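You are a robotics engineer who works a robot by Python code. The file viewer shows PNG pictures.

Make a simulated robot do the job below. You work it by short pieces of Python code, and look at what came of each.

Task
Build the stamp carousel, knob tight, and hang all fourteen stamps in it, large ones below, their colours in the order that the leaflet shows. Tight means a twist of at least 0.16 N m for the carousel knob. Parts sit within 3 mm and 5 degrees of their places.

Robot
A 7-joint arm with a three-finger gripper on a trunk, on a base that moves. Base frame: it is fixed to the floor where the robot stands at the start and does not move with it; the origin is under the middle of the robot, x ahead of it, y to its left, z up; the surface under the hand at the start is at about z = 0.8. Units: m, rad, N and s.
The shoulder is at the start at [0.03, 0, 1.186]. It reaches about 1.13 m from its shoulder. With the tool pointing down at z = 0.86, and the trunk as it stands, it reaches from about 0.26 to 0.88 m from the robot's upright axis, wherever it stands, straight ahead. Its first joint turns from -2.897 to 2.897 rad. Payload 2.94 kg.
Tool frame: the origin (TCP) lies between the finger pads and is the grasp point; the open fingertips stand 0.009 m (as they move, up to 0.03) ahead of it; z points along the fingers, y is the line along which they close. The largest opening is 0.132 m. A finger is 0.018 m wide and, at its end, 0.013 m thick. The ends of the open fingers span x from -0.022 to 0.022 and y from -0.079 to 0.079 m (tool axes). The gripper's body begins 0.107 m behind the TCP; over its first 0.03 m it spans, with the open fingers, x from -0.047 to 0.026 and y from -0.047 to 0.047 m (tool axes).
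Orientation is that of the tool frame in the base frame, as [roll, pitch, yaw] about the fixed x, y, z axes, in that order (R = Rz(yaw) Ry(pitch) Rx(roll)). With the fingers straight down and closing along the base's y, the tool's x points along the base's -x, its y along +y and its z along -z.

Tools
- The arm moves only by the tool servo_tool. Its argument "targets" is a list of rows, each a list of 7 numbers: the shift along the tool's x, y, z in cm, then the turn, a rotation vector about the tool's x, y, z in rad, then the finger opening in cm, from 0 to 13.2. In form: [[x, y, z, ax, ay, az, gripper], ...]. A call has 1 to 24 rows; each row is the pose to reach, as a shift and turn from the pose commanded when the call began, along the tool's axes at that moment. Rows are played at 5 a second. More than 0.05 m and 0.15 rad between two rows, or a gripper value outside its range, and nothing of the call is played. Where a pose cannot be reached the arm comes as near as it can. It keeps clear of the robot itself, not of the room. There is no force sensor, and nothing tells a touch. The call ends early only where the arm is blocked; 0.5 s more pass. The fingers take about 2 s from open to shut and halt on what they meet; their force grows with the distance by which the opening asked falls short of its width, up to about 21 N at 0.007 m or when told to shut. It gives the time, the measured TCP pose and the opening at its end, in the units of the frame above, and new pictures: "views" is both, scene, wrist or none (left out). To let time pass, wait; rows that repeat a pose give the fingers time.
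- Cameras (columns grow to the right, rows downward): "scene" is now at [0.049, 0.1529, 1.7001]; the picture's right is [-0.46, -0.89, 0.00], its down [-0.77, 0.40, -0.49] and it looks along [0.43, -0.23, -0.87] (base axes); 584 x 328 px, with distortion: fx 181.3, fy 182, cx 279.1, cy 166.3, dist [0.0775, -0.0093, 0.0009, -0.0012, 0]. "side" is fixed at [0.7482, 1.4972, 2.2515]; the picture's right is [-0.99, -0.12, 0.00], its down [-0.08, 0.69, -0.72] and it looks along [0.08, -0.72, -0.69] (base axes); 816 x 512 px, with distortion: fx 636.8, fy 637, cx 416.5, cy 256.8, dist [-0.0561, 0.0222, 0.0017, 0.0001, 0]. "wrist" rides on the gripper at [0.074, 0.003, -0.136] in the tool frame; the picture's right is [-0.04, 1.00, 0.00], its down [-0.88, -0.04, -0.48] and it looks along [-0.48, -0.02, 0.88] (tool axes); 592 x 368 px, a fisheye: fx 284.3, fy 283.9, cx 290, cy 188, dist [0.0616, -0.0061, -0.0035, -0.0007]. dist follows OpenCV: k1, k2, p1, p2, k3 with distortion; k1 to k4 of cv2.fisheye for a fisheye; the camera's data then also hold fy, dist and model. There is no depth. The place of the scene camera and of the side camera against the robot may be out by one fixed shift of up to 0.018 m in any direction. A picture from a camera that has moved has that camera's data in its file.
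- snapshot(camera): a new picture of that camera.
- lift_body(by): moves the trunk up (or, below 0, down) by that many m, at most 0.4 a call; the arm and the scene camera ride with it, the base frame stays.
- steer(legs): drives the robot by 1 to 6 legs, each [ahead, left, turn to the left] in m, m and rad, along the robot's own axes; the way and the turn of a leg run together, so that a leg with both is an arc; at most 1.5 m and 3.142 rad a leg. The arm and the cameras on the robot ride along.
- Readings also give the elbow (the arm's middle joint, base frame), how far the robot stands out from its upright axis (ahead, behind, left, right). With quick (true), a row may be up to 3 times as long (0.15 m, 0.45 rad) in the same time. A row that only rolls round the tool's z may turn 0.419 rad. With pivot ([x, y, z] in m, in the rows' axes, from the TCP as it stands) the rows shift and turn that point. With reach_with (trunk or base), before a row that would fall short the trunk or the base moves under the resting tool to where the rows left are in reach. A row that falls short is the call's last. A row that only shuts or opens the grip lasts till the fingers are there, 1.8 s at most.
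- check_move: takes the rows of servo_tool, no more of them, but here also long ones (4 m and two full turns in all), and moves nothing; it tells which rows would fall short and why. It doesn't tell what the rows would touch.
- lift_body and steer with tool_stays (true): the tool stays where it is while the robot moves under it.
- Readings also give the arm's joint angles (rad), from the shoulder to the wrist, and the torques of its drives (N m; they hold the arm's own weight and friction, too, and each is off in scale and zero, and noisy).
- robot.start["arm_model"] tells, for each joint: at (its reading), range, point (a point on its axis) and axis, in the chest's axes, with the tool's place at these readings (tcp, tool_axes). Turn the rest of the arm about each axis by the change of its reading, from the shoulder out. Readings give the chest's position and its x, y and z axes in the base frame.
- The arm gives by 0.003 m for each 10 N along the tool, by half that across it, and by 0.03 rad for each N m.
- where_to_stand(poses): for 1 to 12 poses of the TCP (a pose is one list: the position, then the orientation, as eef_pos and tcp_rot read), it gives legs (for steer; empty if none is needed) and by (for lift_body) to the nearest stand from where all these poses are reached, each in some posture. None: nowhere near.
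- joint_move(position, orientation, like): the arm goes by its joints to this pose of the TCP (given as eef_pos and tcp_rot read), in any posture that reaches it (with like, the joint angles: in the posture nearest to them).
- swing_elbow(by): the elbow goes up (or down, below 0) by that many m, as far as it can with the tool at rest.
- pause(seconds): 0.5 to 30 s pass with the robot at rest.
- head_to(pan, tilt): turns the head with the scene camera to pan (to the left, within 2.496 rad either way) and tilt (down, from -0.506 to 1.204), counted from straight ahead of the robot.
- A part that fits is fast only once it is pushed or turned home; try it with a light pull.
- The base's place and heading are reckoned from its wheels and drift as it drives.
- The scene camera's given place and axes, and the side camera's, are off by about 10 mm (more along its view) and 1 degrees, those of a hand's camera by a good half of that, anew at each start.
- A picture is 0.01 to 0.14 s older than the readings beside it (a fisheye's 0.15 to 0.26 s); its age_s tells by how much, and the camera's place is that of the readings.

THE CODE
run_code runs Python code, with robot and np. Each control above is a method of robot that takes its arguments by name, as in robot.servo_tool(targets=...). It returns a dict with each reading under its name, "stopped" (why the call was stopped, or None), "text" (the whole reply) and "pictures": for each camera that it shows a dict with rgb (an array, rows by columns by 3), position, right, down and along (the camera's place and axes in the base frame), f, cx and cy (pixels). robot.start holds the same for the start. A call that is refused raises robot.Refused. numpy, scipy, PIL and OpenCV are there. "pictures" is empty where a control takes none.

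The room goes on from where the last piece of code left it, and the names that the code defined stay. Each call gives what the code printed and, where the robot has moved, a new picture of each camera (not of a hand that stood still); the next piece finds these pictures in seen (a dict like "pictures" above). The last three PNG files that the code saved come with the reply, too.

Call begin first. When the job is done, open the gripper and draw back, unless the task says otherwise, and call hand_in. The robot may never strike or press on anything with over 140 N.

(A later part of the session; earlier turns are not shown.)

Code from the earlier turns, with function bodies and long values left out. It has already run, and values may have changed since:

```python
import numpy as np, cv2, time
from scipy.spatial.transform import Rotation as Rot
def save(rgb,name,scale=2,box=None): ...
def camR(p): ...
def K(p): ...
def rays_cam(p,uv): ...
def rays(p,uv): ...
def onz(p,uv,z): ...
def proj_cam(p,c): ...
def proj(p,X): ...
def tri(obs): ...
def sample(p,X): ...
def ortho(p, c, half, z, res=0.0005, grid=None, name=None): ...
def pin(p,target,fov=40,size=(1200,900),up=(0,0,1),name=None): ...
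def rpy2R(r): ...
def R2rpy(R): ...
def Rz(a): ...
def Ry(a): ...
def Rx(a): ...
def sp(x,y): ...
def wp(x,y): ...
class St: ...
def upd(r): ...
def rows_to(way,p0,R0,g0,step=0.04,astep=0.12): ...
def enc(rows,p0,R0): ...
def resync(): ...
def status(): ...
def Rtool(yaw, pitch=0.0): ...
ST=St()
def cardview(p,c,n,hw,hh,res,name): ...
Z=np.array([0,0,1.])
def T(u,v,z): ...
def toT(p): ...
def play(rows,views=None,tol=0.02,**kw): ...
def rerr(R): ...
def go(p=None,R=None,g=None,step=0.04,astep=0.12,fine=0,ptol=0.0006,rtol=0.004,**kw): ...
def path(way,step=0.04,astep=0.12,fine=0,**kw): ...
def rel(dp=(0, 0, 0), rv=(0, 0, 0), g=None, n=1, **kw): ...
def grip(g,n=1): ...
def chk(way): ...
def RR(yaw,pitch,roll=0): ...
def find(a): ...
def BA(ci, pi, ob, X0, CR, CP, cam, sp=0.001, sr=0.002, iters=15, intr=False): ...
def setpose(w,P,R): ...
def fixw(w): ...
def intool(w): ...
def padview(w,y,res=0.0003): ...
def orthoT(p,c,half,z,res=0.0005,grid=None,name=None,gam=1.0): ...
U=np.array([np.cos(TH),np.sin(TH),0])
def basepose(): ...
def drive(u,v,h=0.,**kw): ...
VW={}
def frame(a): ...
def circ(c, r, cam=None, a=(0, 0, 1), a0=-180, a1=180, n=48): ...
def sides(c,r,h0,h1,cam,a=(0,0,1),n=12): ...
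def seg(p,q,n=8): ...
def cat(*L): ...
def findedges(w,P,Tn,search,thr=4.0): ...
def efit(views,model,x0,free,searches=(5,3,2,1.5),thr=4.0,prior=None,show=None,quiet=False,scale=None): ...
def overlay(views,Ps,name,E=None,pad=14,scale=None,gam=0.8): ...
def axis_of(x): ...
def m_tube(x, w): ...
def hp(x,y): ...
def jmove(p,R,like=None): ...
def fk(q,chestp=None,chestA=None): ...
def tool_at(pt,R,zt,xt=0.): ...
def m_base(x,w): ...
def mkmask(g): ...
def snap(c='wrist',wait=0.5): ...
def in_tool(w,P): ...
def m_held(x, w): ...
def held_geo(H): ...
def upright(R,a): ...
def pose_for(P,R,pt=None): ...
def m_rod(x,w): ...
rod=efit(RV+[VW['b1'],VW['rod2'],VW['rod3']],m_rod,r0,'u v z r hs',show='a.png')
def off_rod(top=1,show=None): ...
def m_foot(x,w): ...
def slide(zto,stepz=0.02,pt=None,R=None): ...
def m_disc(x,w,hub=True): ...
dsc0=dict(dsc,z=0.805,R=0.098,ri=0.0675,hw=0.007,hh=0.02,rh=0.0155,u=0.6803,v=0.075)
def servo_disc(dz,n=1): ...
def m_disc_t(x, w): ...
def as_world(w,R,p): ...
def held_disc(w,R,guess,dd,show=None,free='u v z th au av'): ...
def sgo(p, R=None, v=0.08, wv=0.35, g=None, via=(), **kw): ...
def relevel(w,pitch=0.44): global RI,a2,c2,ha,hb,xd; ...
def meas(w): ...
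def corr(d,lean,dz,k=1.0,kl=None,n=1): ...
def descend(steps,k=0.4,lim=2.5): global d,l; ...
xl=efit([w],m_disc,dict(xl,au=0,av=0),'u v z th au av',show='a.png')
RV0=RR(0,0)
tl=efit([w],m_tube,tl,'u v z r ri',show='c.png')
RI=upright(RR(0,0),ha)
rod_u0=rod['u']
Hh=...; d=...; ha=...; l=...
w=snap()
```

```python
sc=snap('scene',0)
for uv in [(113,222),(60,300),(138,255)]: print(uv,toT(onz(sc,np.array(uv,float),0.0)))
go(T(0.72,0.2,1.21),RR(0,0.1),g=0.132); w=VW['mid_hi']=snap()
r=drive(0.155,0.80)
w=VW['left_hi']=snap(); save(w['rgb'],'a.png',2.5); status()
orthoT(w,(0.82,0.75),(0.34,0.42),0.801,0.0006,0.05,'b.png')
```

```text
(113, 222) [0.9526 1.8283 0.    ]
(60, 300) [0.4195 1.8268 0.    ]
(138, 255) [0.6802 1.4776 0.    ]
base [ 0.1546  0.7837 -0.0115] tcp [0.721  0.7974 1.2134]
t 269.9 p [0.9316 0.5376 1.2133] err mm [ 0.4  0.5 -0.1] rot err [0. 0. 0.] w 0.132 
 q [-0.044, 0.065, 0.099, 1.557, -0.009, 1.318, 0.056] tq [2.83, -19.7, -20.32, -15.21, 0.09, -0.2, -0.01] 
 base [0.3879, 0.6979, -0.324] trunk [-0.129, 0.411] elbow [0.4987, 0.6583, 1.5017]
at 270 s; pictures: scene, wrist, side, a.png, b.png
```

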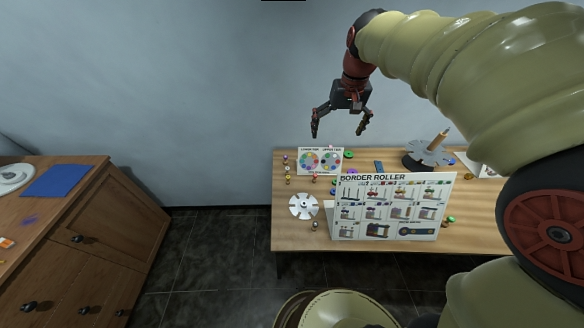

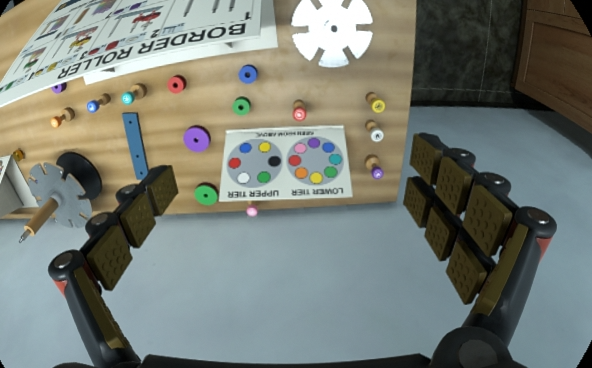

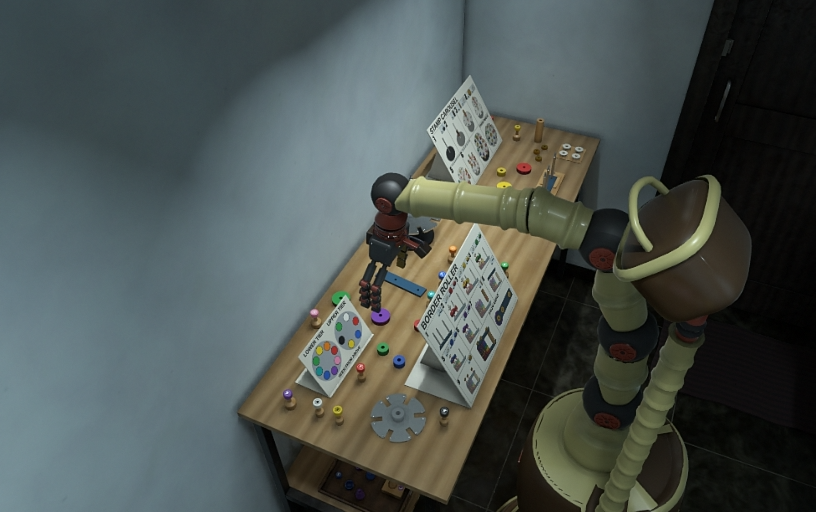

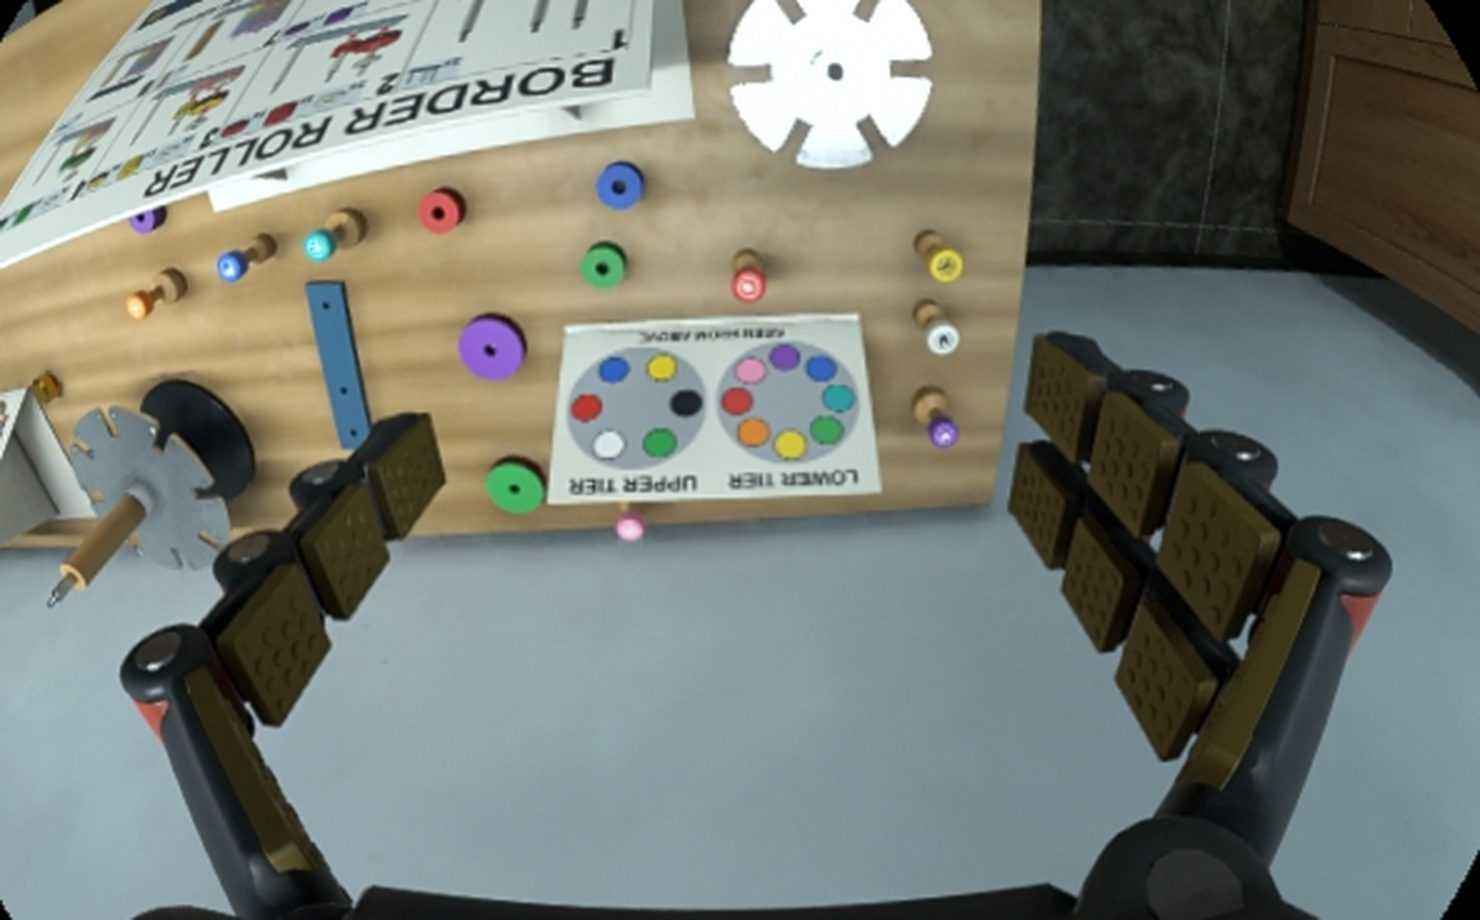

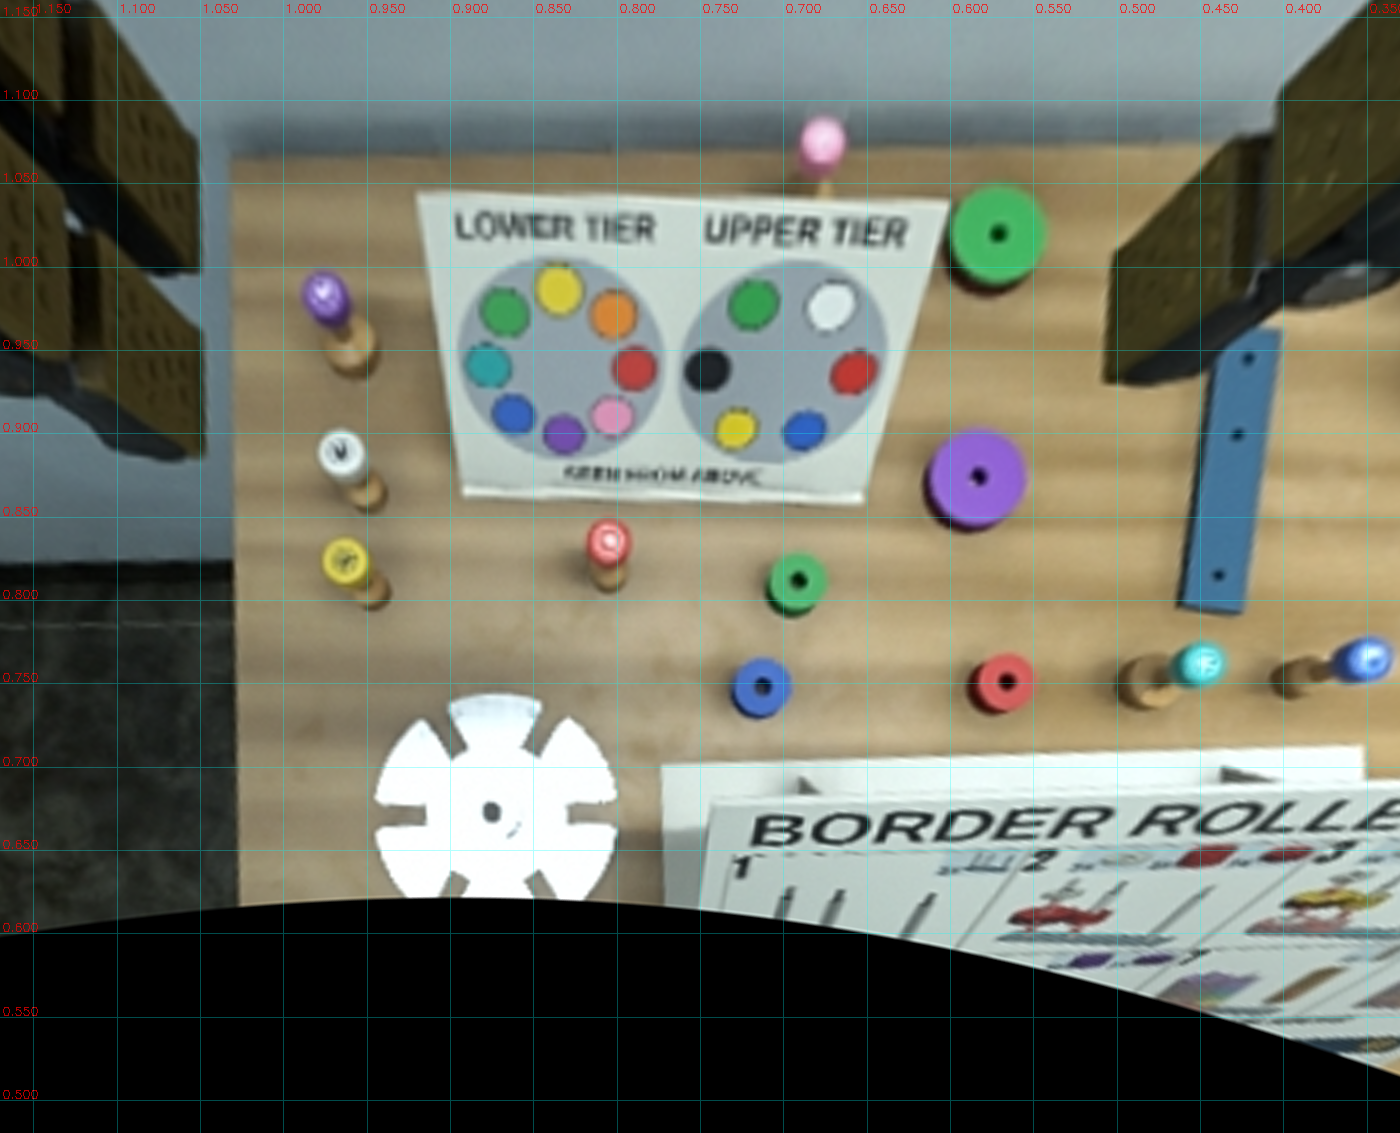

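```python
go(T(0.68,0.90,1.18),RV0,g=0.05); VW['l1']=snap()
go(T(0.67,0.88,1.0),RV0); VW['l2']=w=snap()
S0d=dict(dsc0,u=0.67,v=0.873,z=0.805,N=6,R=0.0725,ri=0.043,hw=0.0066,th=np.pi/6/100,hub=0)
x=efit([w],m_disc,S0d,'u v th R ri',searches=(8,5,3,2))
go(T(x['u'],x['v'],0.88),RV0,fine=1); VW['l3']=w=snap(); status()
sd0=efit([w],m_disc,dict(x,hub=1),'u v th R ri hw hh rh',show='a.png')
save(w['rgb'],'b.png',2.5)
```

```text
u=672.0(0.1) v=870.8(0.1) th=5.4(0.0) R=72.3(0.1) ri=41.5(0.1) | inl 119/126 med 0.14
t 276.5 p [0.9062 0.6228 0.8801] err mm [-0.9992  0.8344  0.1   ] rot err [ 0.0016 -0.0068  0.0069] w 0.0501 
 q [-0.192, 0.164, 0.447, 1.848, 0.003, 0.67, 0.176] tq [1.77, -21.8, -20.93, -11.2, 0.05, -0.08, -0.1] 
 base [0.3878, 0.6977, -0.324] trunk [-0.129, 0.411] elbow [0.6082, 0.6587, 1.4457]
u=671.5(0.0) v=871.5(0.0) th=5.4(0.0) R=72.2(0.1) ri=41.5(0.1) hw=6.6(0.0) hh=18.9(0.3) rh=16.0(0.1) | inl 130/162 med 0.12
at 277 s; pictures: scene, wrist, side, a.png, b.png
```

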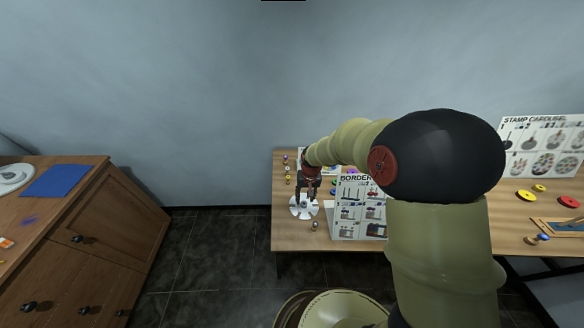

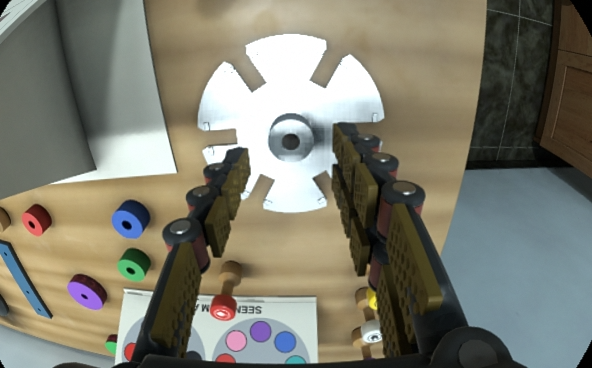

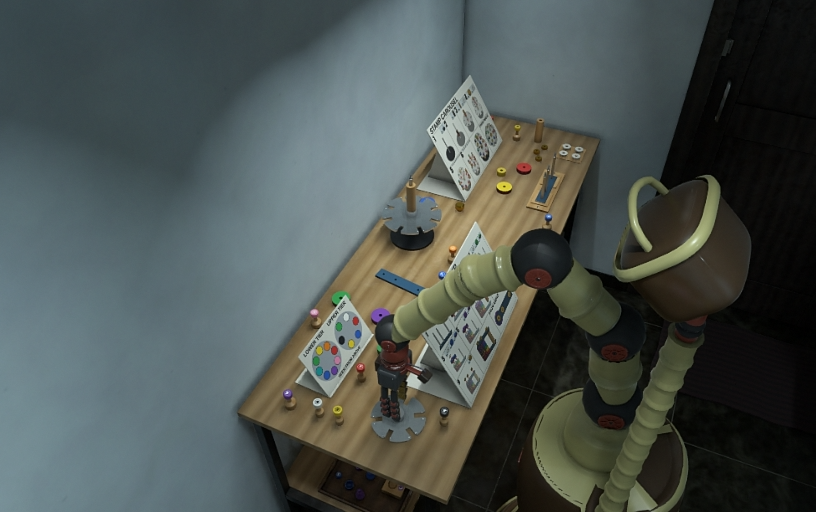

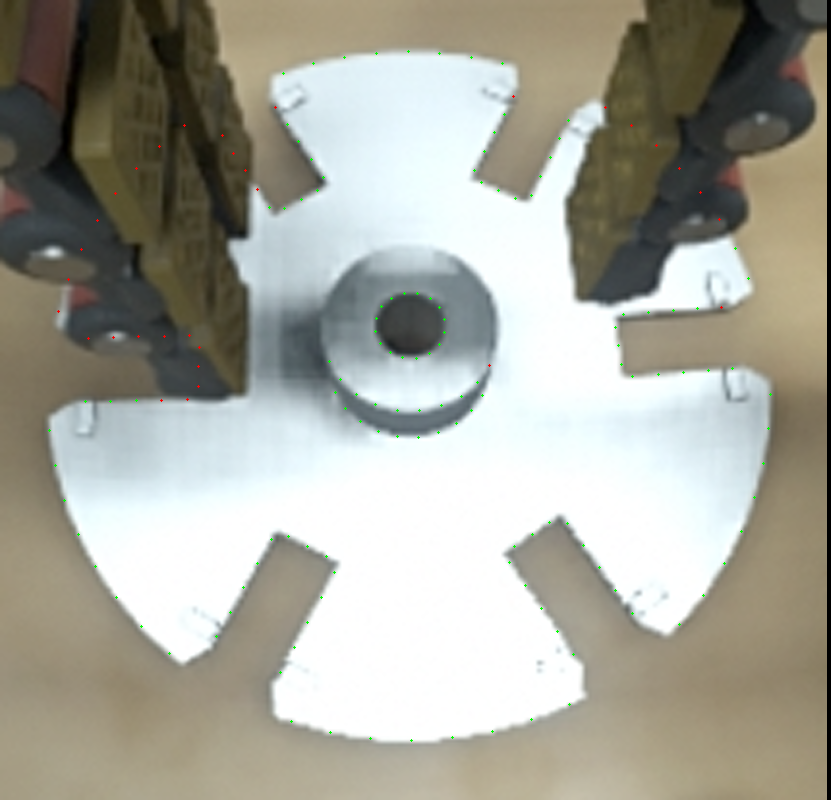

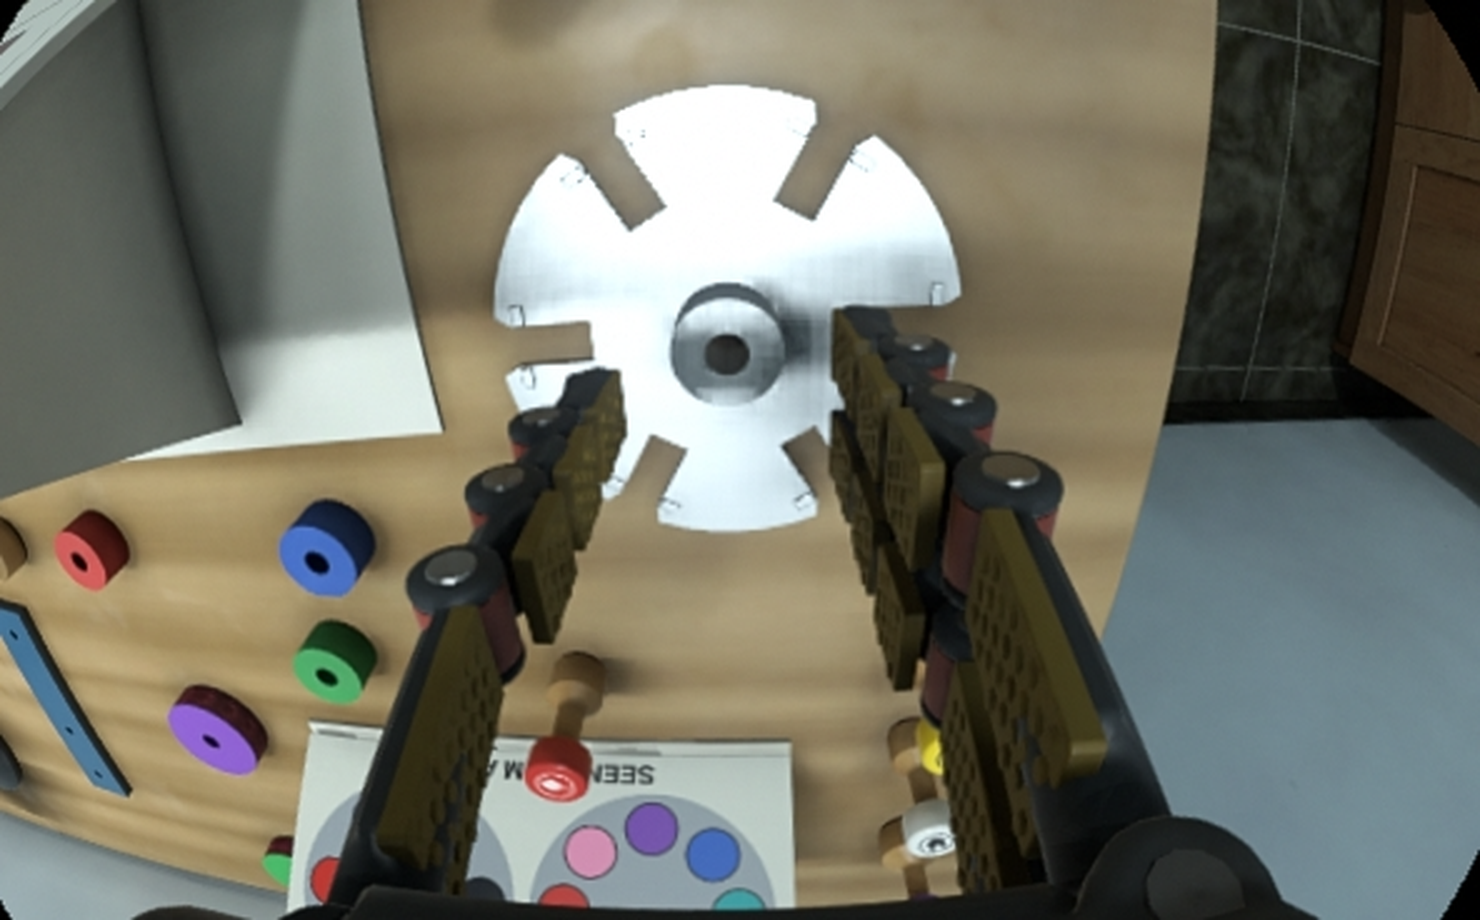

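```python
sd0.update(hh=0.019,rh=0.016)
def servo_sd(dz):
    w=snap(); x=efit([w],m_disc,sd0,'u v z th',quiet=True)
    d=T(x['u'],x['v'],x['z']+0.031+dz)-w['cp']
    print('disc',np.round(np.array([x['u'],x['v'],x['z']])*1e3,1),'inl',x['_n'],'to go',np.round(toT(d)*1e3,1),ST.r['joint torques'][:4]); return d,w,x
d,w,x=servo_sd(0.008); rel(d,Rot.from_matrix(RV0@w['cR'].T).as_rotvec()*0.7,n=2,g=0.044)
d,w,x=servo_sd(0.0); rel(d)
d,w,x=servo_sd(0.0)
print(grip(0.0)); d,w1,x1=servo_sd(0.0)
rel(Z*0.015,n=3); w=snap()
RDk=RV0
c2,a2,xd=held_disc(w,RDk,in_tool(w1,T(x1['u'],x1['v'],x1['z'])),dict(sd0,th=x1['th']),'a.png'); print(c2,a2)
sgo(T(0.67,0.89,1.17),RV0,v=0.08); w=snap(); relevel(w,0); status()
```

```text
disc [671.6 871.5 804.8] inl 130 to go [ -0.5  -0.1 -36. ] [2.12, -21.55, -20.94, -10.78]
disc [672.1 873.5 805.2] inl 121 to go [ 0.3  0.6 -8.6] [1.43, -21.96, -20.49, -10.68]
disc [671.5 870.8 804.8] inl 117 to go [ 0.7 -0.1  0.5] [1.86, -22.92, -21.05, -9.83]
0.0304
disc [671.3 872.6 804.4] inl 110 to go [0.7 0.9 0.5] [1.81, -23.03, -21.27, -10.22]
u=0.7(0.0) v=0.8(0.0) z=-30.6(0.1) th=5.4(0.0) au=-0.9(1.6) av=2.5(2.0) | inl 110/162 med 0.11
[-0.0007  0.0008  0.0306] [ 0.0009  0.0025 -1.    ]
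u=0.8(0.0) v=0.8(0.0) z=-30.6(0.1) th=5.4(0.0) au=-0.9(1.8) av=1.9(2.7) | inl 102/162 med 0.14
t 288.0 p [0.9103 0.6424 1.1708] err mm [-0.8708  1.4883  0.8   ] rot err [ 0.0021  0.0014 -0.0021] w 0.0304 
 q [-0.23, 0.009, 0.173, 1.635, 0.003, 1.323, 0.225] tq [1.89, -20.08, -20.65, -16.18, 0.08, -0.06, -0.12] 
 base [0.3878, 0.6977, -0.324] trunk [-0.129, 0.411] elbow [0.497, 0.6731, 1.5009]
at 288 s; pictures: scene, wrist, side, a.png
```

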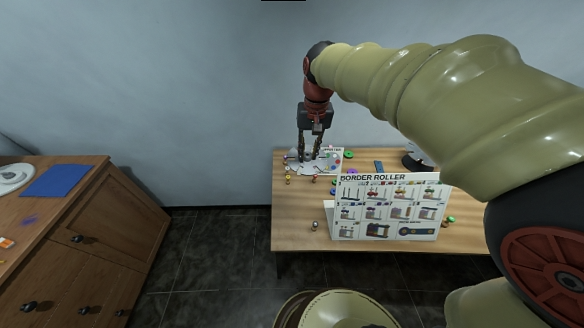

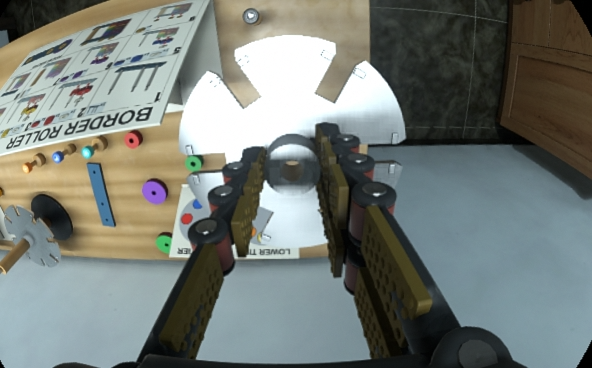

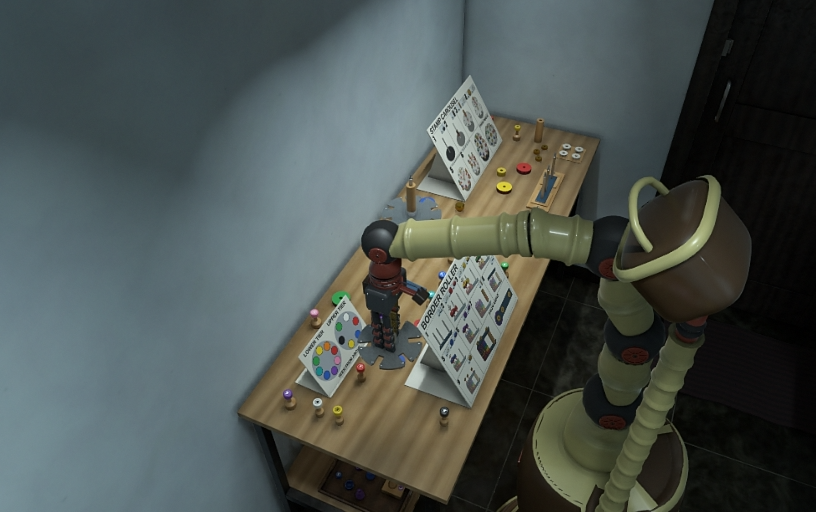

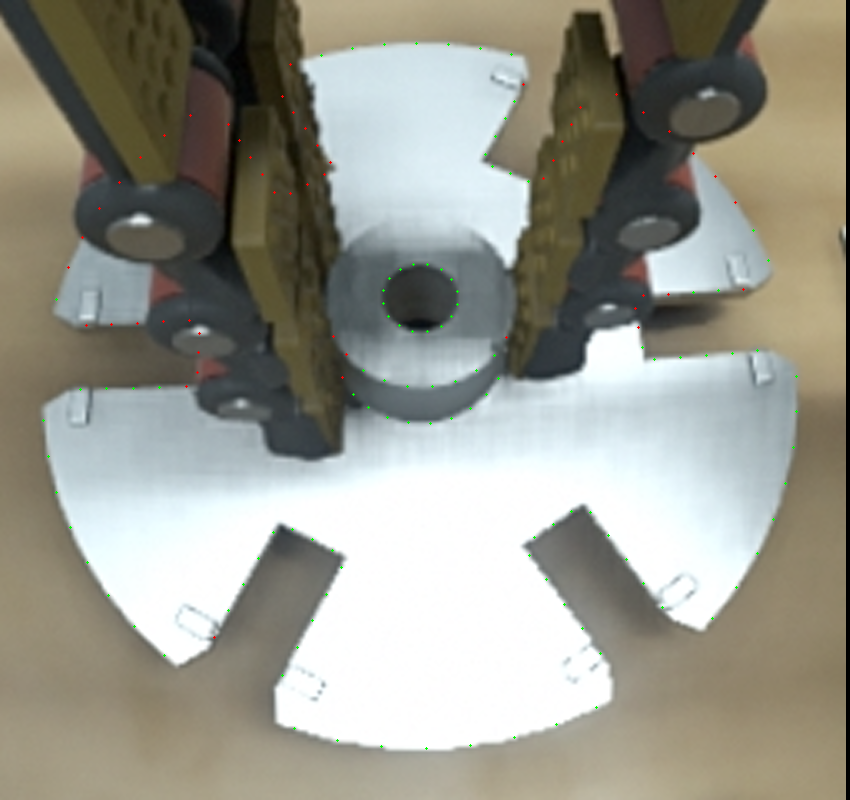

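```python
r=drive(0.155,0.18); w=snap(); relevel(w,0)
sgo(pose_for(T(0.78,0.225,1.03),RI),RI,v=0.08,via=[T(0.72,0.235,1.15)]); w=snap(); status()
save(w['rgb'],'a.png',2.5)
overlay([w],[m_rod(dict(rod,len=0.02),w)[0]],'b.png',pad=40)
```

```text
base [0.1585 0.1867 0.0145] tcp [0.67   0.3128 1.171 ]
u=0.7(0.0) v=0.8(0.0) z=-30.5(0.1) th=5.4(0.0) au=-2.8(1.7) av=2.1(2.3) | inl 104/162 med 0.16
t 296.5 p [ 0.8118 -0.027   1.0657] err mm [ 1.3017 -0.6426  0.2082] rot err [-0.0022  0.002   0.0019] w 0.0304 
 q [-0.045, 0.244, 0.234, 1.496, -0.002, 1.168, 0.059] tq [1.79, -26.89, -24.35, -15.46, 0.04, -0.04, -0.04] 
 base [0.2082, 0.1292, -0.296] trunk [-0.129, 0.411] elbow [0.4251, 0.0711, 1.4632]
at 297 s; pictures: scene, wrist, side, a.png, b.png
```

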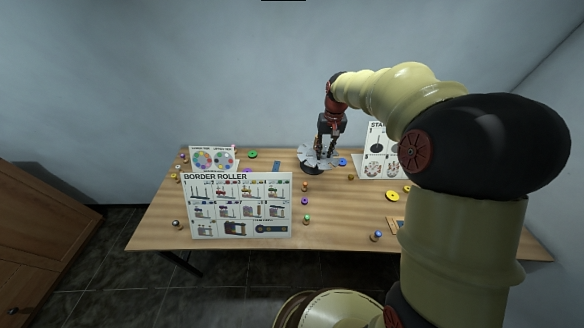

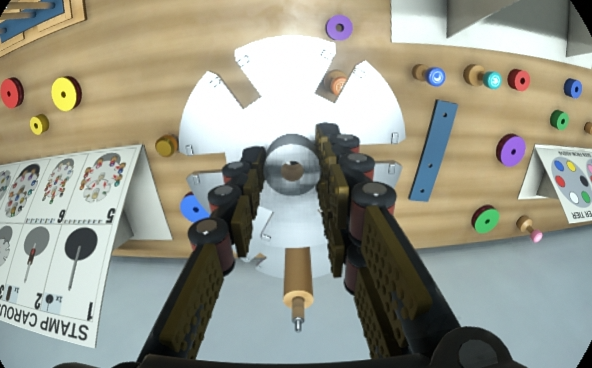

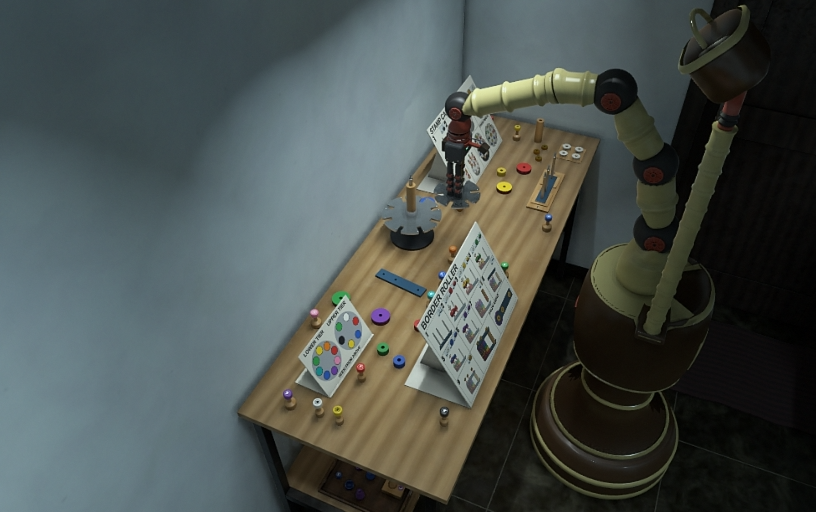

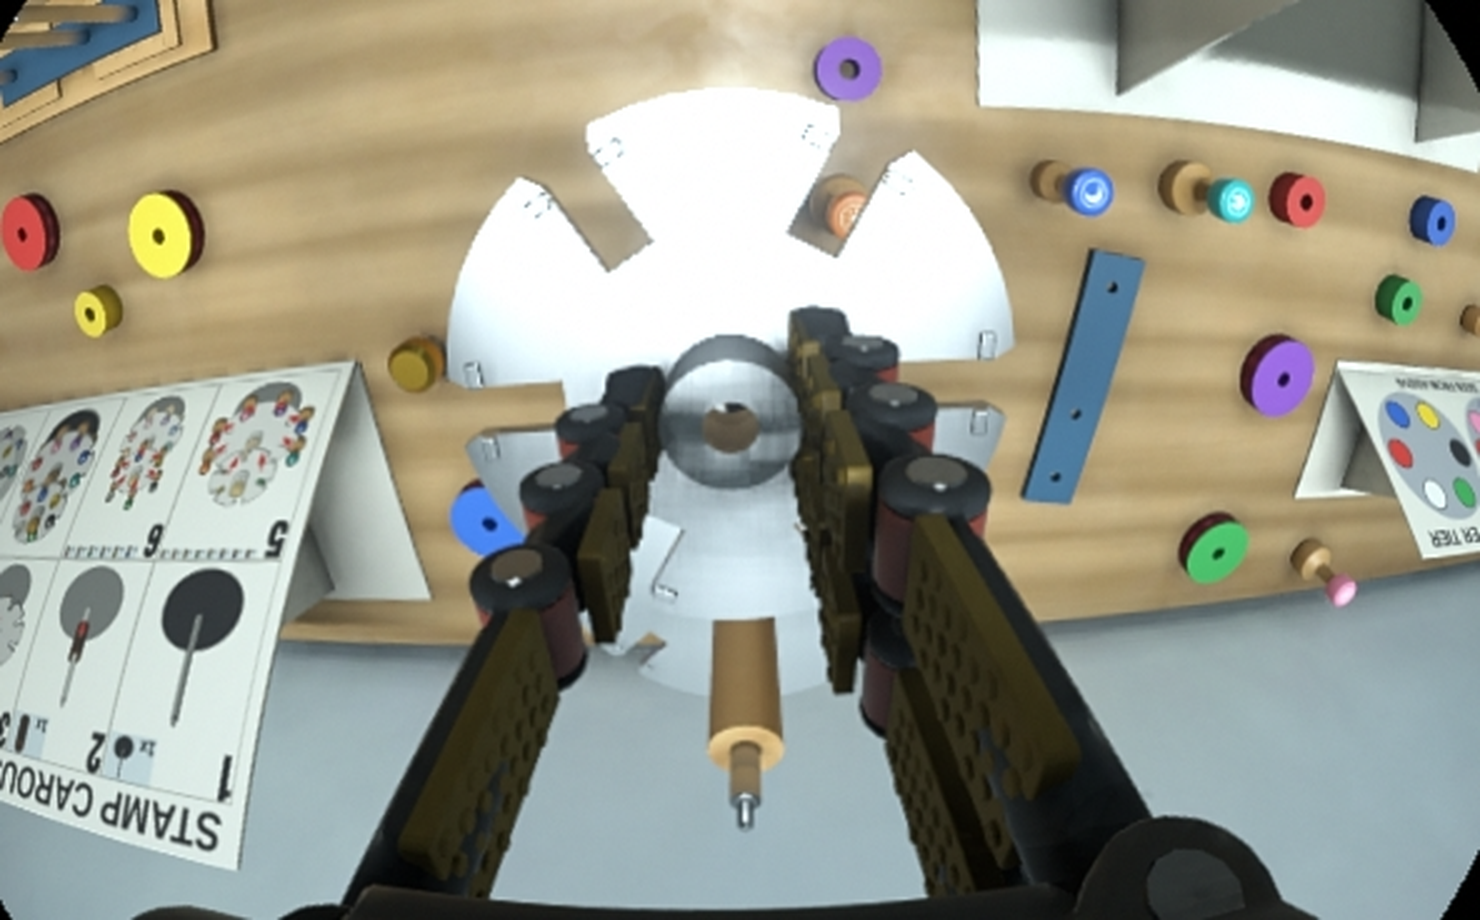

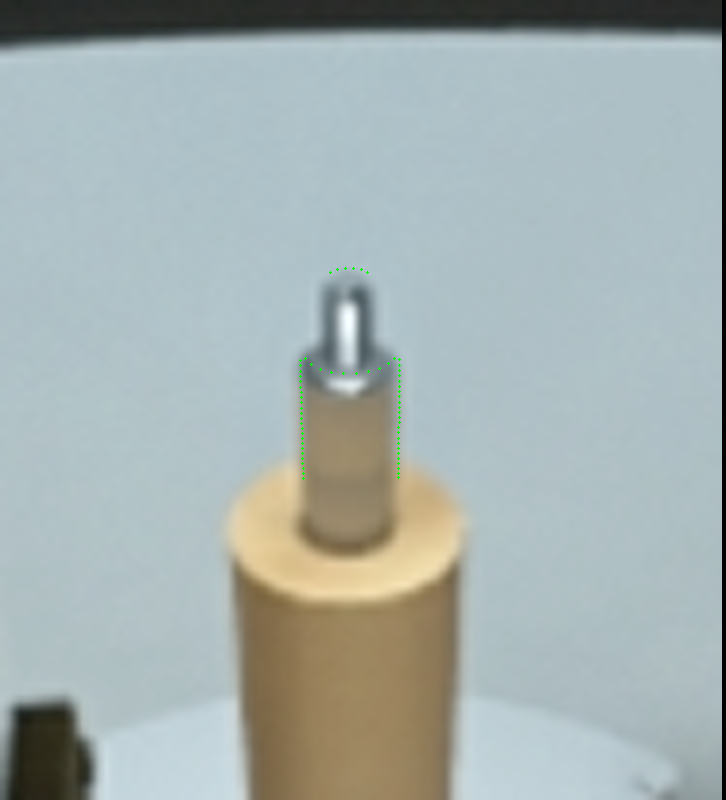

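```python
def m_post(x,w):
    cam=w['position']; c=T(x['u'],x['v'],x['z'])
    return cat(circ(c,0.015,cam,Z,-150,150,30),sides(c,0.015,-x.get('len',0.03),-0.003,cam,Z,10),sides(c,0.0059,0.013,0.023,cam,Z,5),circ(c,0.0062,cam,Z,-70,70,8))
RV=[w]
for yaw,dist,z in ((0,0.115,1.035),(0.8,0.115,1.035),(0.6,0.13,1.04),(-0.8,0.115,1.035),(-0.6,0.13,1.04)):
    R2=Rz(yaw)@RI; P=T(0.939-dist*np.cos(yaw),0.224-dist*np.sin(yaw),z)
    via=[T(0.81,0.224,1.07)] if yaw==-0.8 else []
    sgo(pose_for(P,R2),R2,v=0.08,wv=0.5,via=via); RV.append(snap())
p0=dict(u=0.939,v=0.224,z=1.016)
for w in RV: efit([w],m_post,p0,'u v')
post=efit(RV,m_post,p0,'u v z',show='a.png')
```

```text
Traceback (most recent call last):
  File "code51", line 9, in <module>
    sgo(pose_for(P,R2),R2,v=0.08,wv=0.5,via=via); RV.append(snap())
    ~~~^^^^^^^^^^^^^^^^^^^^^^^^^^^^^^^^^^^^^^^^^
  File "code38", line 12, in sgo
    return play(rows,**kw)
Refused: row 4 steps farther than a row can; nothing moved
at 298 s; pictures: scene, wrist, side
```

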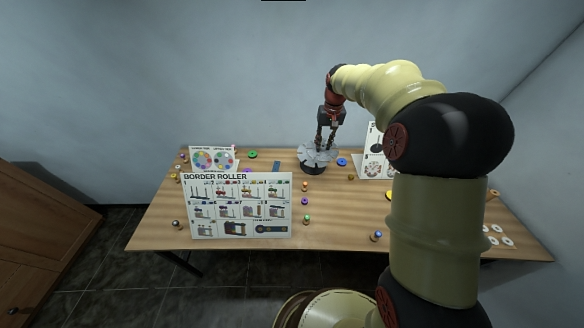

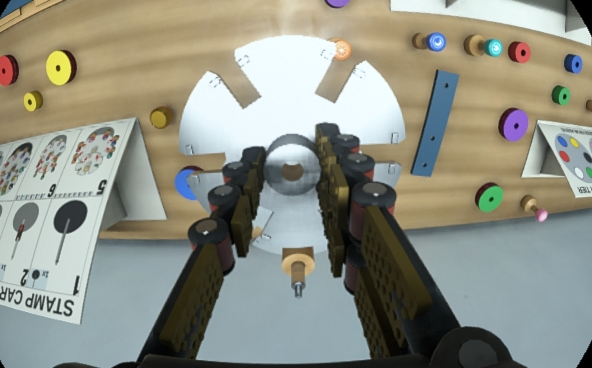

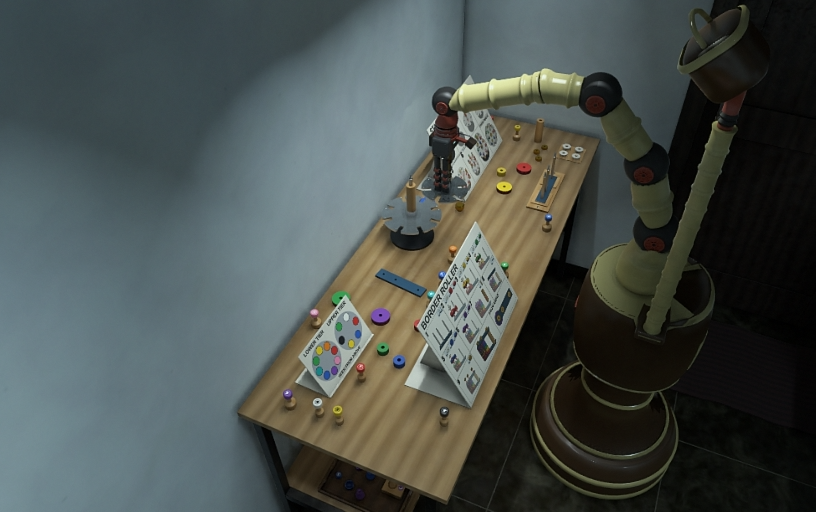

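```python
def sgo(p,R=None,v=0.08,wv=0.35,g=None,via=(),**kw):
    R=ST.cR if R is None else R; g=ST.g if g is None else g
    pts=[ST.p]+[np.array(q,float) for q in via]+[np.array(p,float)]
    Ls=np.r_[0,np.cumsum([np.linalg.norm(b-a) for a,b in zip(pts,pts[1:])])]+1e-9*np.arange(len(pts))
    rv=Rot.from_matrix(ST.R.T@R).as_rotvec(); an=np.linalg.norm(rv)
    n=int(np.clip(np.ceil(max(Ls[-1]/v,an/wv)*5),2,24)); n=max(n,int(np.ceil(1.571*max(Ls[-1]/0.043,an/0.135)))); rows=[]
    for i in range(1,n+1):
        t=0.5-0.5*np.cos(np.pi*i/n); q=np.array([np.interp(t*Ls[-1],Ls,[x[k] for x in pts]) for k in range(3)])
        rows.append((q,ST.R@Rot.from_rotvec(rv*t).as_matrix(),g))
    return play(rows,**kw)
for yaw,dist,z in ((0.8,0.115,1.035),(0.6,0.13,1.04),(-0.8,0.115,1.035),(-0.6,0.13,1.04)):
    R2=Rz(yaw)@RI; P=T(0.939-dist*np.cos(yaw),0.224-dist*np.sin(yaw),z)
    via=[T(0.81,0.224,1.07)] if yaw==-0.8 else []
    sgo(pose_for(P,R2),R2,v=0.08,wv=0.4,via=via); RV.append(snap())
p0=dict(u=0.939,v=0.224,z=1.016,len=0.012)
for w in RV: efit([w],m_post,p0,'u v')
post=efit(RV,m_post,p0,'u v z',show='a.png')
```

```text
u=938.5(0.1) v=224.4(0.1) | inl 65/68 med 0.14
u=939.0(0.1) v=223.1(0.1) | inl 63/68 med 0.21
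u=938.5(0.1) v=222.6(0.1) | inl 67/68 med 0.09
u=939.1(0.1) v=223.9(0.1) | inl 66/68 med 0.16
u=937.7(0.1) v=223.9(0.1) | inl 66/68 med 0.20
u=938.6(0.1) v=223.4(0.1) | inl 55/68 med 0.15
u=938.8(0.1) v=223.2(0.0) z=1015.8(0.1) | inl 295/408 med 0.39
at 309 s; pictures: scene, wrist, side, a.png
```

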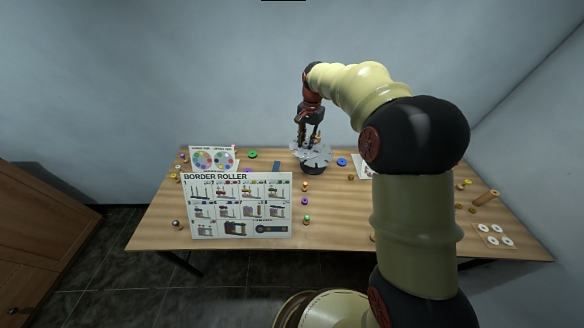

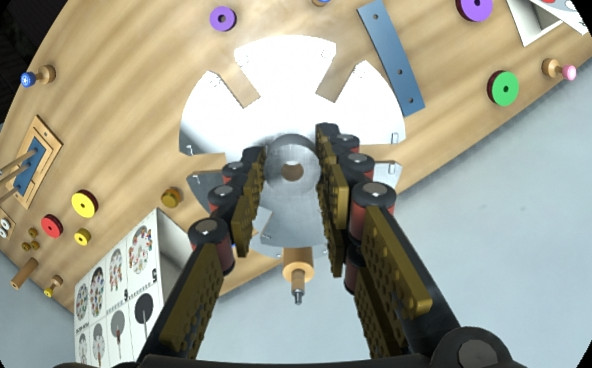

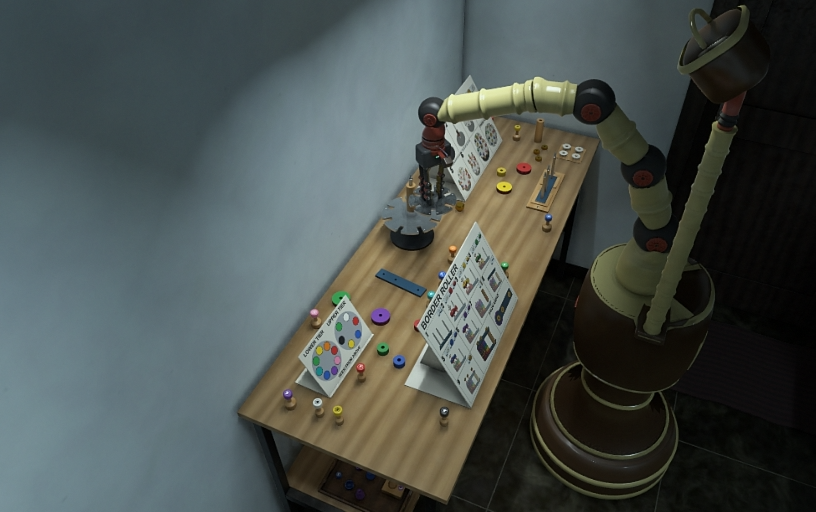

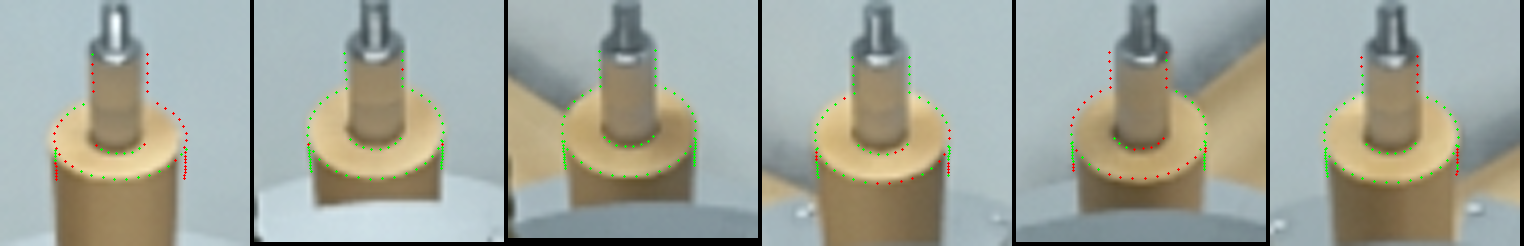

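```python
rod.update(u=0.9387,v=0.2235)
relevel(RV[-1],0)
sgo(pose_for(T(0.83,0.26,1.08),RI),RI,v=0.06,wv=0.3)
sgo(pose_for(T(rod['u'],rod['v'],1.072),RI),RI,v=0.06); w=snap(); relevel(w,0); d,l=meas(w)
corr(d,l,-0.003); d,l=meas(snap())
w=descend([0.006,0.005],k=0.6)
w=descend([0.005,0.004,0.003,0.003,0.003,0.003],k=0.4); relevel(w,0); save(w['rgb'],'a.png',5,(200,100,390,260))
```

```text
u=0.8(0.0) v=0.8(0.0) z=-30.6(0.1) th=5.4(0.0) au=-0.0(2.0) av=2.7(2.3) | inl 102/162 med 0.16
u=0.8(0.1) v=0.9(0.0) z=-30.6(0.1) th=5.4(0.0) au=-1.2(2.0) av=3.8(2.3) | inl 91/162 med 0.16
cam [-0.8  1.5 30.6] tcp [-1.8  0.8 30.1] lean [-1. -1.] tq [1.96, -35.94, -28.25, -16.09]
cam [ 1.6 -0.6 27.6] tcp [ 1.2 -0.5 28.9] lean [-1. -2.] tq [1.4, -35.52, -28.09, -15.97]
cam [ 2.1 -0.4 22.8] tcp [ 1.8 -1.2 21.5] lean [-2. -2.] tq [1.96, -36.01, -27.73, -16.21]
cam [-0.7 -0.1 16.1] tcp [-0.7 -0.  16.6] lean [-1. -2.] tq [1.29, -36.06, -27.86, -15.65]
cam [ 0.8  0.2 11.9] tcp [-0.9 -0.3 10.4] lean [0. 9.] tq [1.78, -36.38, -27.7, -16.24]
cam [-0.4  0.6  9.3] tcp [-0.  -0.9  7.9] lean [1. 1.] tq [1.82, -35.53, -28.7, -16.33]
cam [ 0.3 -0.   5.6] tcp [-0.2  1.6  6.2] lean [0. 0.] tq [1.71, -36.14, -27.89, -16.15]
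cam [-0.7  0.8  2.8] tcp [-0.8  0.5  3.1] lean [ 0. -0.] tq [2.19, -35.31, -28.24, -16.74]
cam [ 1.   0.7 -0.6] tcp [ 1.1 -1.7 -0.2] lean [-0.  0.] tq [1.54, -35.94, -27.53, -15.76]
cam [-0.5  0.2 -4. ] tcp [ 0.9  0.6 -4.3] lean [0. 1.] tq [1.9, -36.32, -27.8, -15.67]
u=0.8(0.1) v=0.9(0.0) z=-30.6(0.1) th=5.4(0.0) au=-1.4(2.2) av=3.8(2.2) | inl 90/162 med 0.18
at 324 s; pictures: scene, wrist, side, a.png
```

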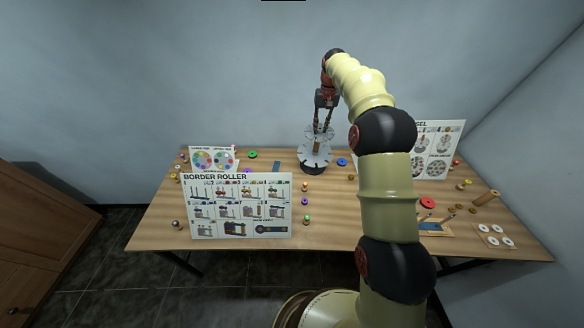

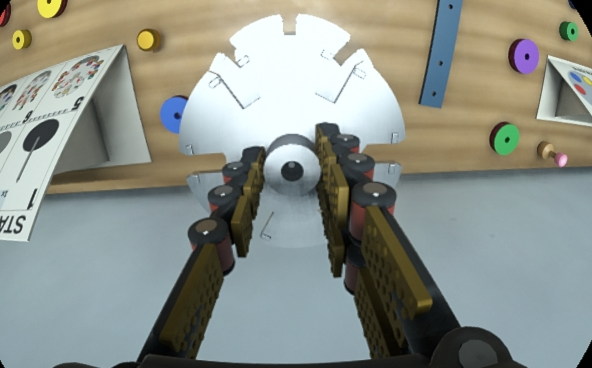

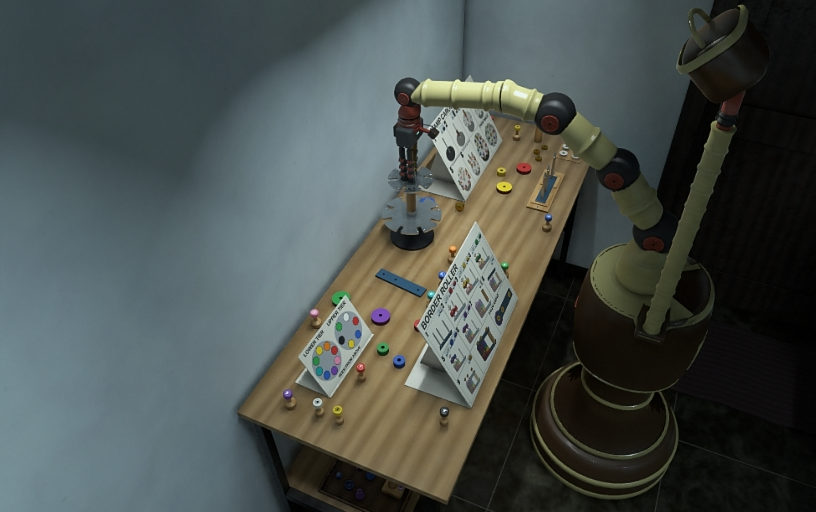

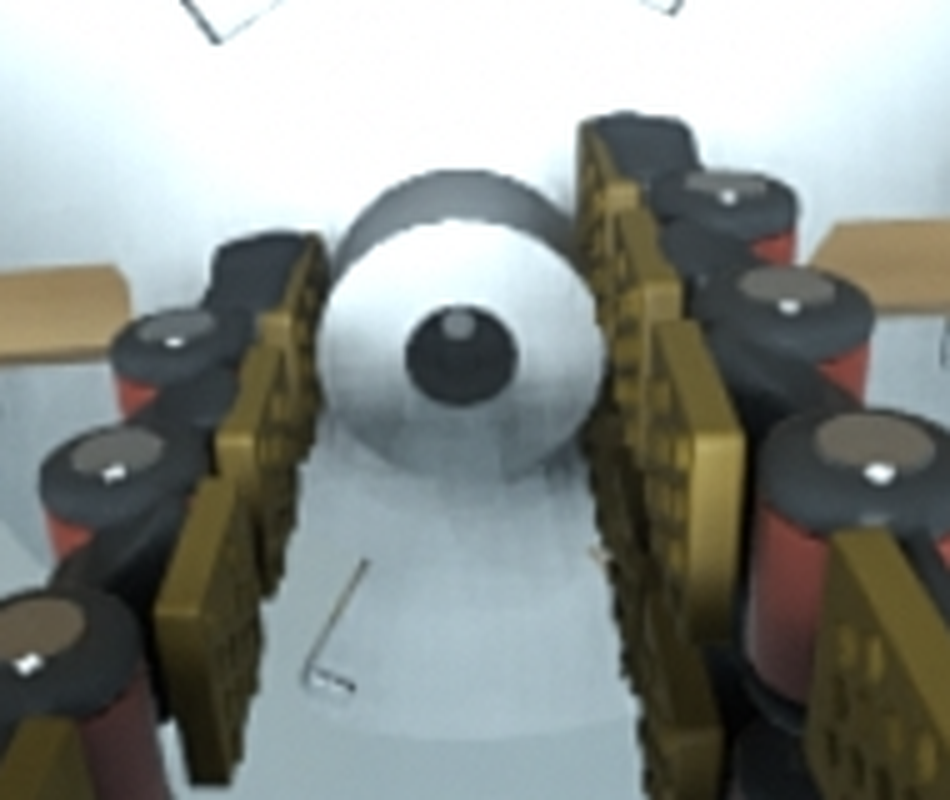

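```python
d,l=meas(w)
w=descend([0.006,0.007,0.005],k=0.3,lim=2); w=descend([d[2]+0.0255],k=0.3,lim=2)
print(grip(0.05)); w=snap()
xu=efit([w],m_disc,dict(sd0,u=rod['u'],v=rod['v'],z=1.021,th=xd['th']),'u v z th')
rel(Z*0.04,n=2); rel(-U*0.06,n=2); w=snap(); save(w['rgb'],'b.png',2.5)
go(T(0.86,0.2235,1.07),RR(0,0.6),g=0.07); w=VW['top1']=snap(); pin(w,T(rod['u'],rod['v'],1.035),30,(1000,700),name='a.png'); status()
```

```text
cam [-0.5  0.2 -4. ] tcp [ 0.9  0.6 -4.3] lean [0. 1.] tq [1.9, -36.32, -27.8, -15.67]
cam [-0.2 -0.4 -9.8] tcp [ -0.7   0.3 -10.8] lean [-2.  1.] tq [2.36, -35.62, -27.11, -14.55]
cam [  0.4  -1.6 -17. ] tcp [ -0.4  -0.1 -17.1] lean [-5. -1.] tq [4.16, -35.2, -26.18, -13.5]
cam [  0.2  -0.  -21.6] tcp [ -1.3  -0.2 -22.7] lean [-4. -2.] tq [4.09, -35.0, -26.62, -13.76]
cam [  0.2   1.4 -24.3] tcp [ -1.4  -0.2 -24.5] lean [-5. -1.] tq [2.49, -34.9, -26.41, -13.72]
0.0496
u=938.9(0.1) v=223.6(0.0) z=1018.6(0.2) th=5.5(0.0) | inl 85/162 med 0.23
t 335.8 p [ 0.8893 -0.0511  1.0648] err mm [ 2.2391  0.6217 -5.2   ] rot err [-0.0008 -0.0008 -0.0024] w 0.0696 
 q [-0.058, 0.042, 0.415, 1.665, -0.105, 0.415, 0.159] tq [1.56, -21.87, -23.62, -15.59, -0.07, -1.56, -0.02] 
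 base [0.2082, 0.1292, -0.296] trunk [-0.129, 0.411] elbow [0.3766, 0.088, 1.4686]
at 336 s; pictures: scene, wrist, side, b.png, a.png
```

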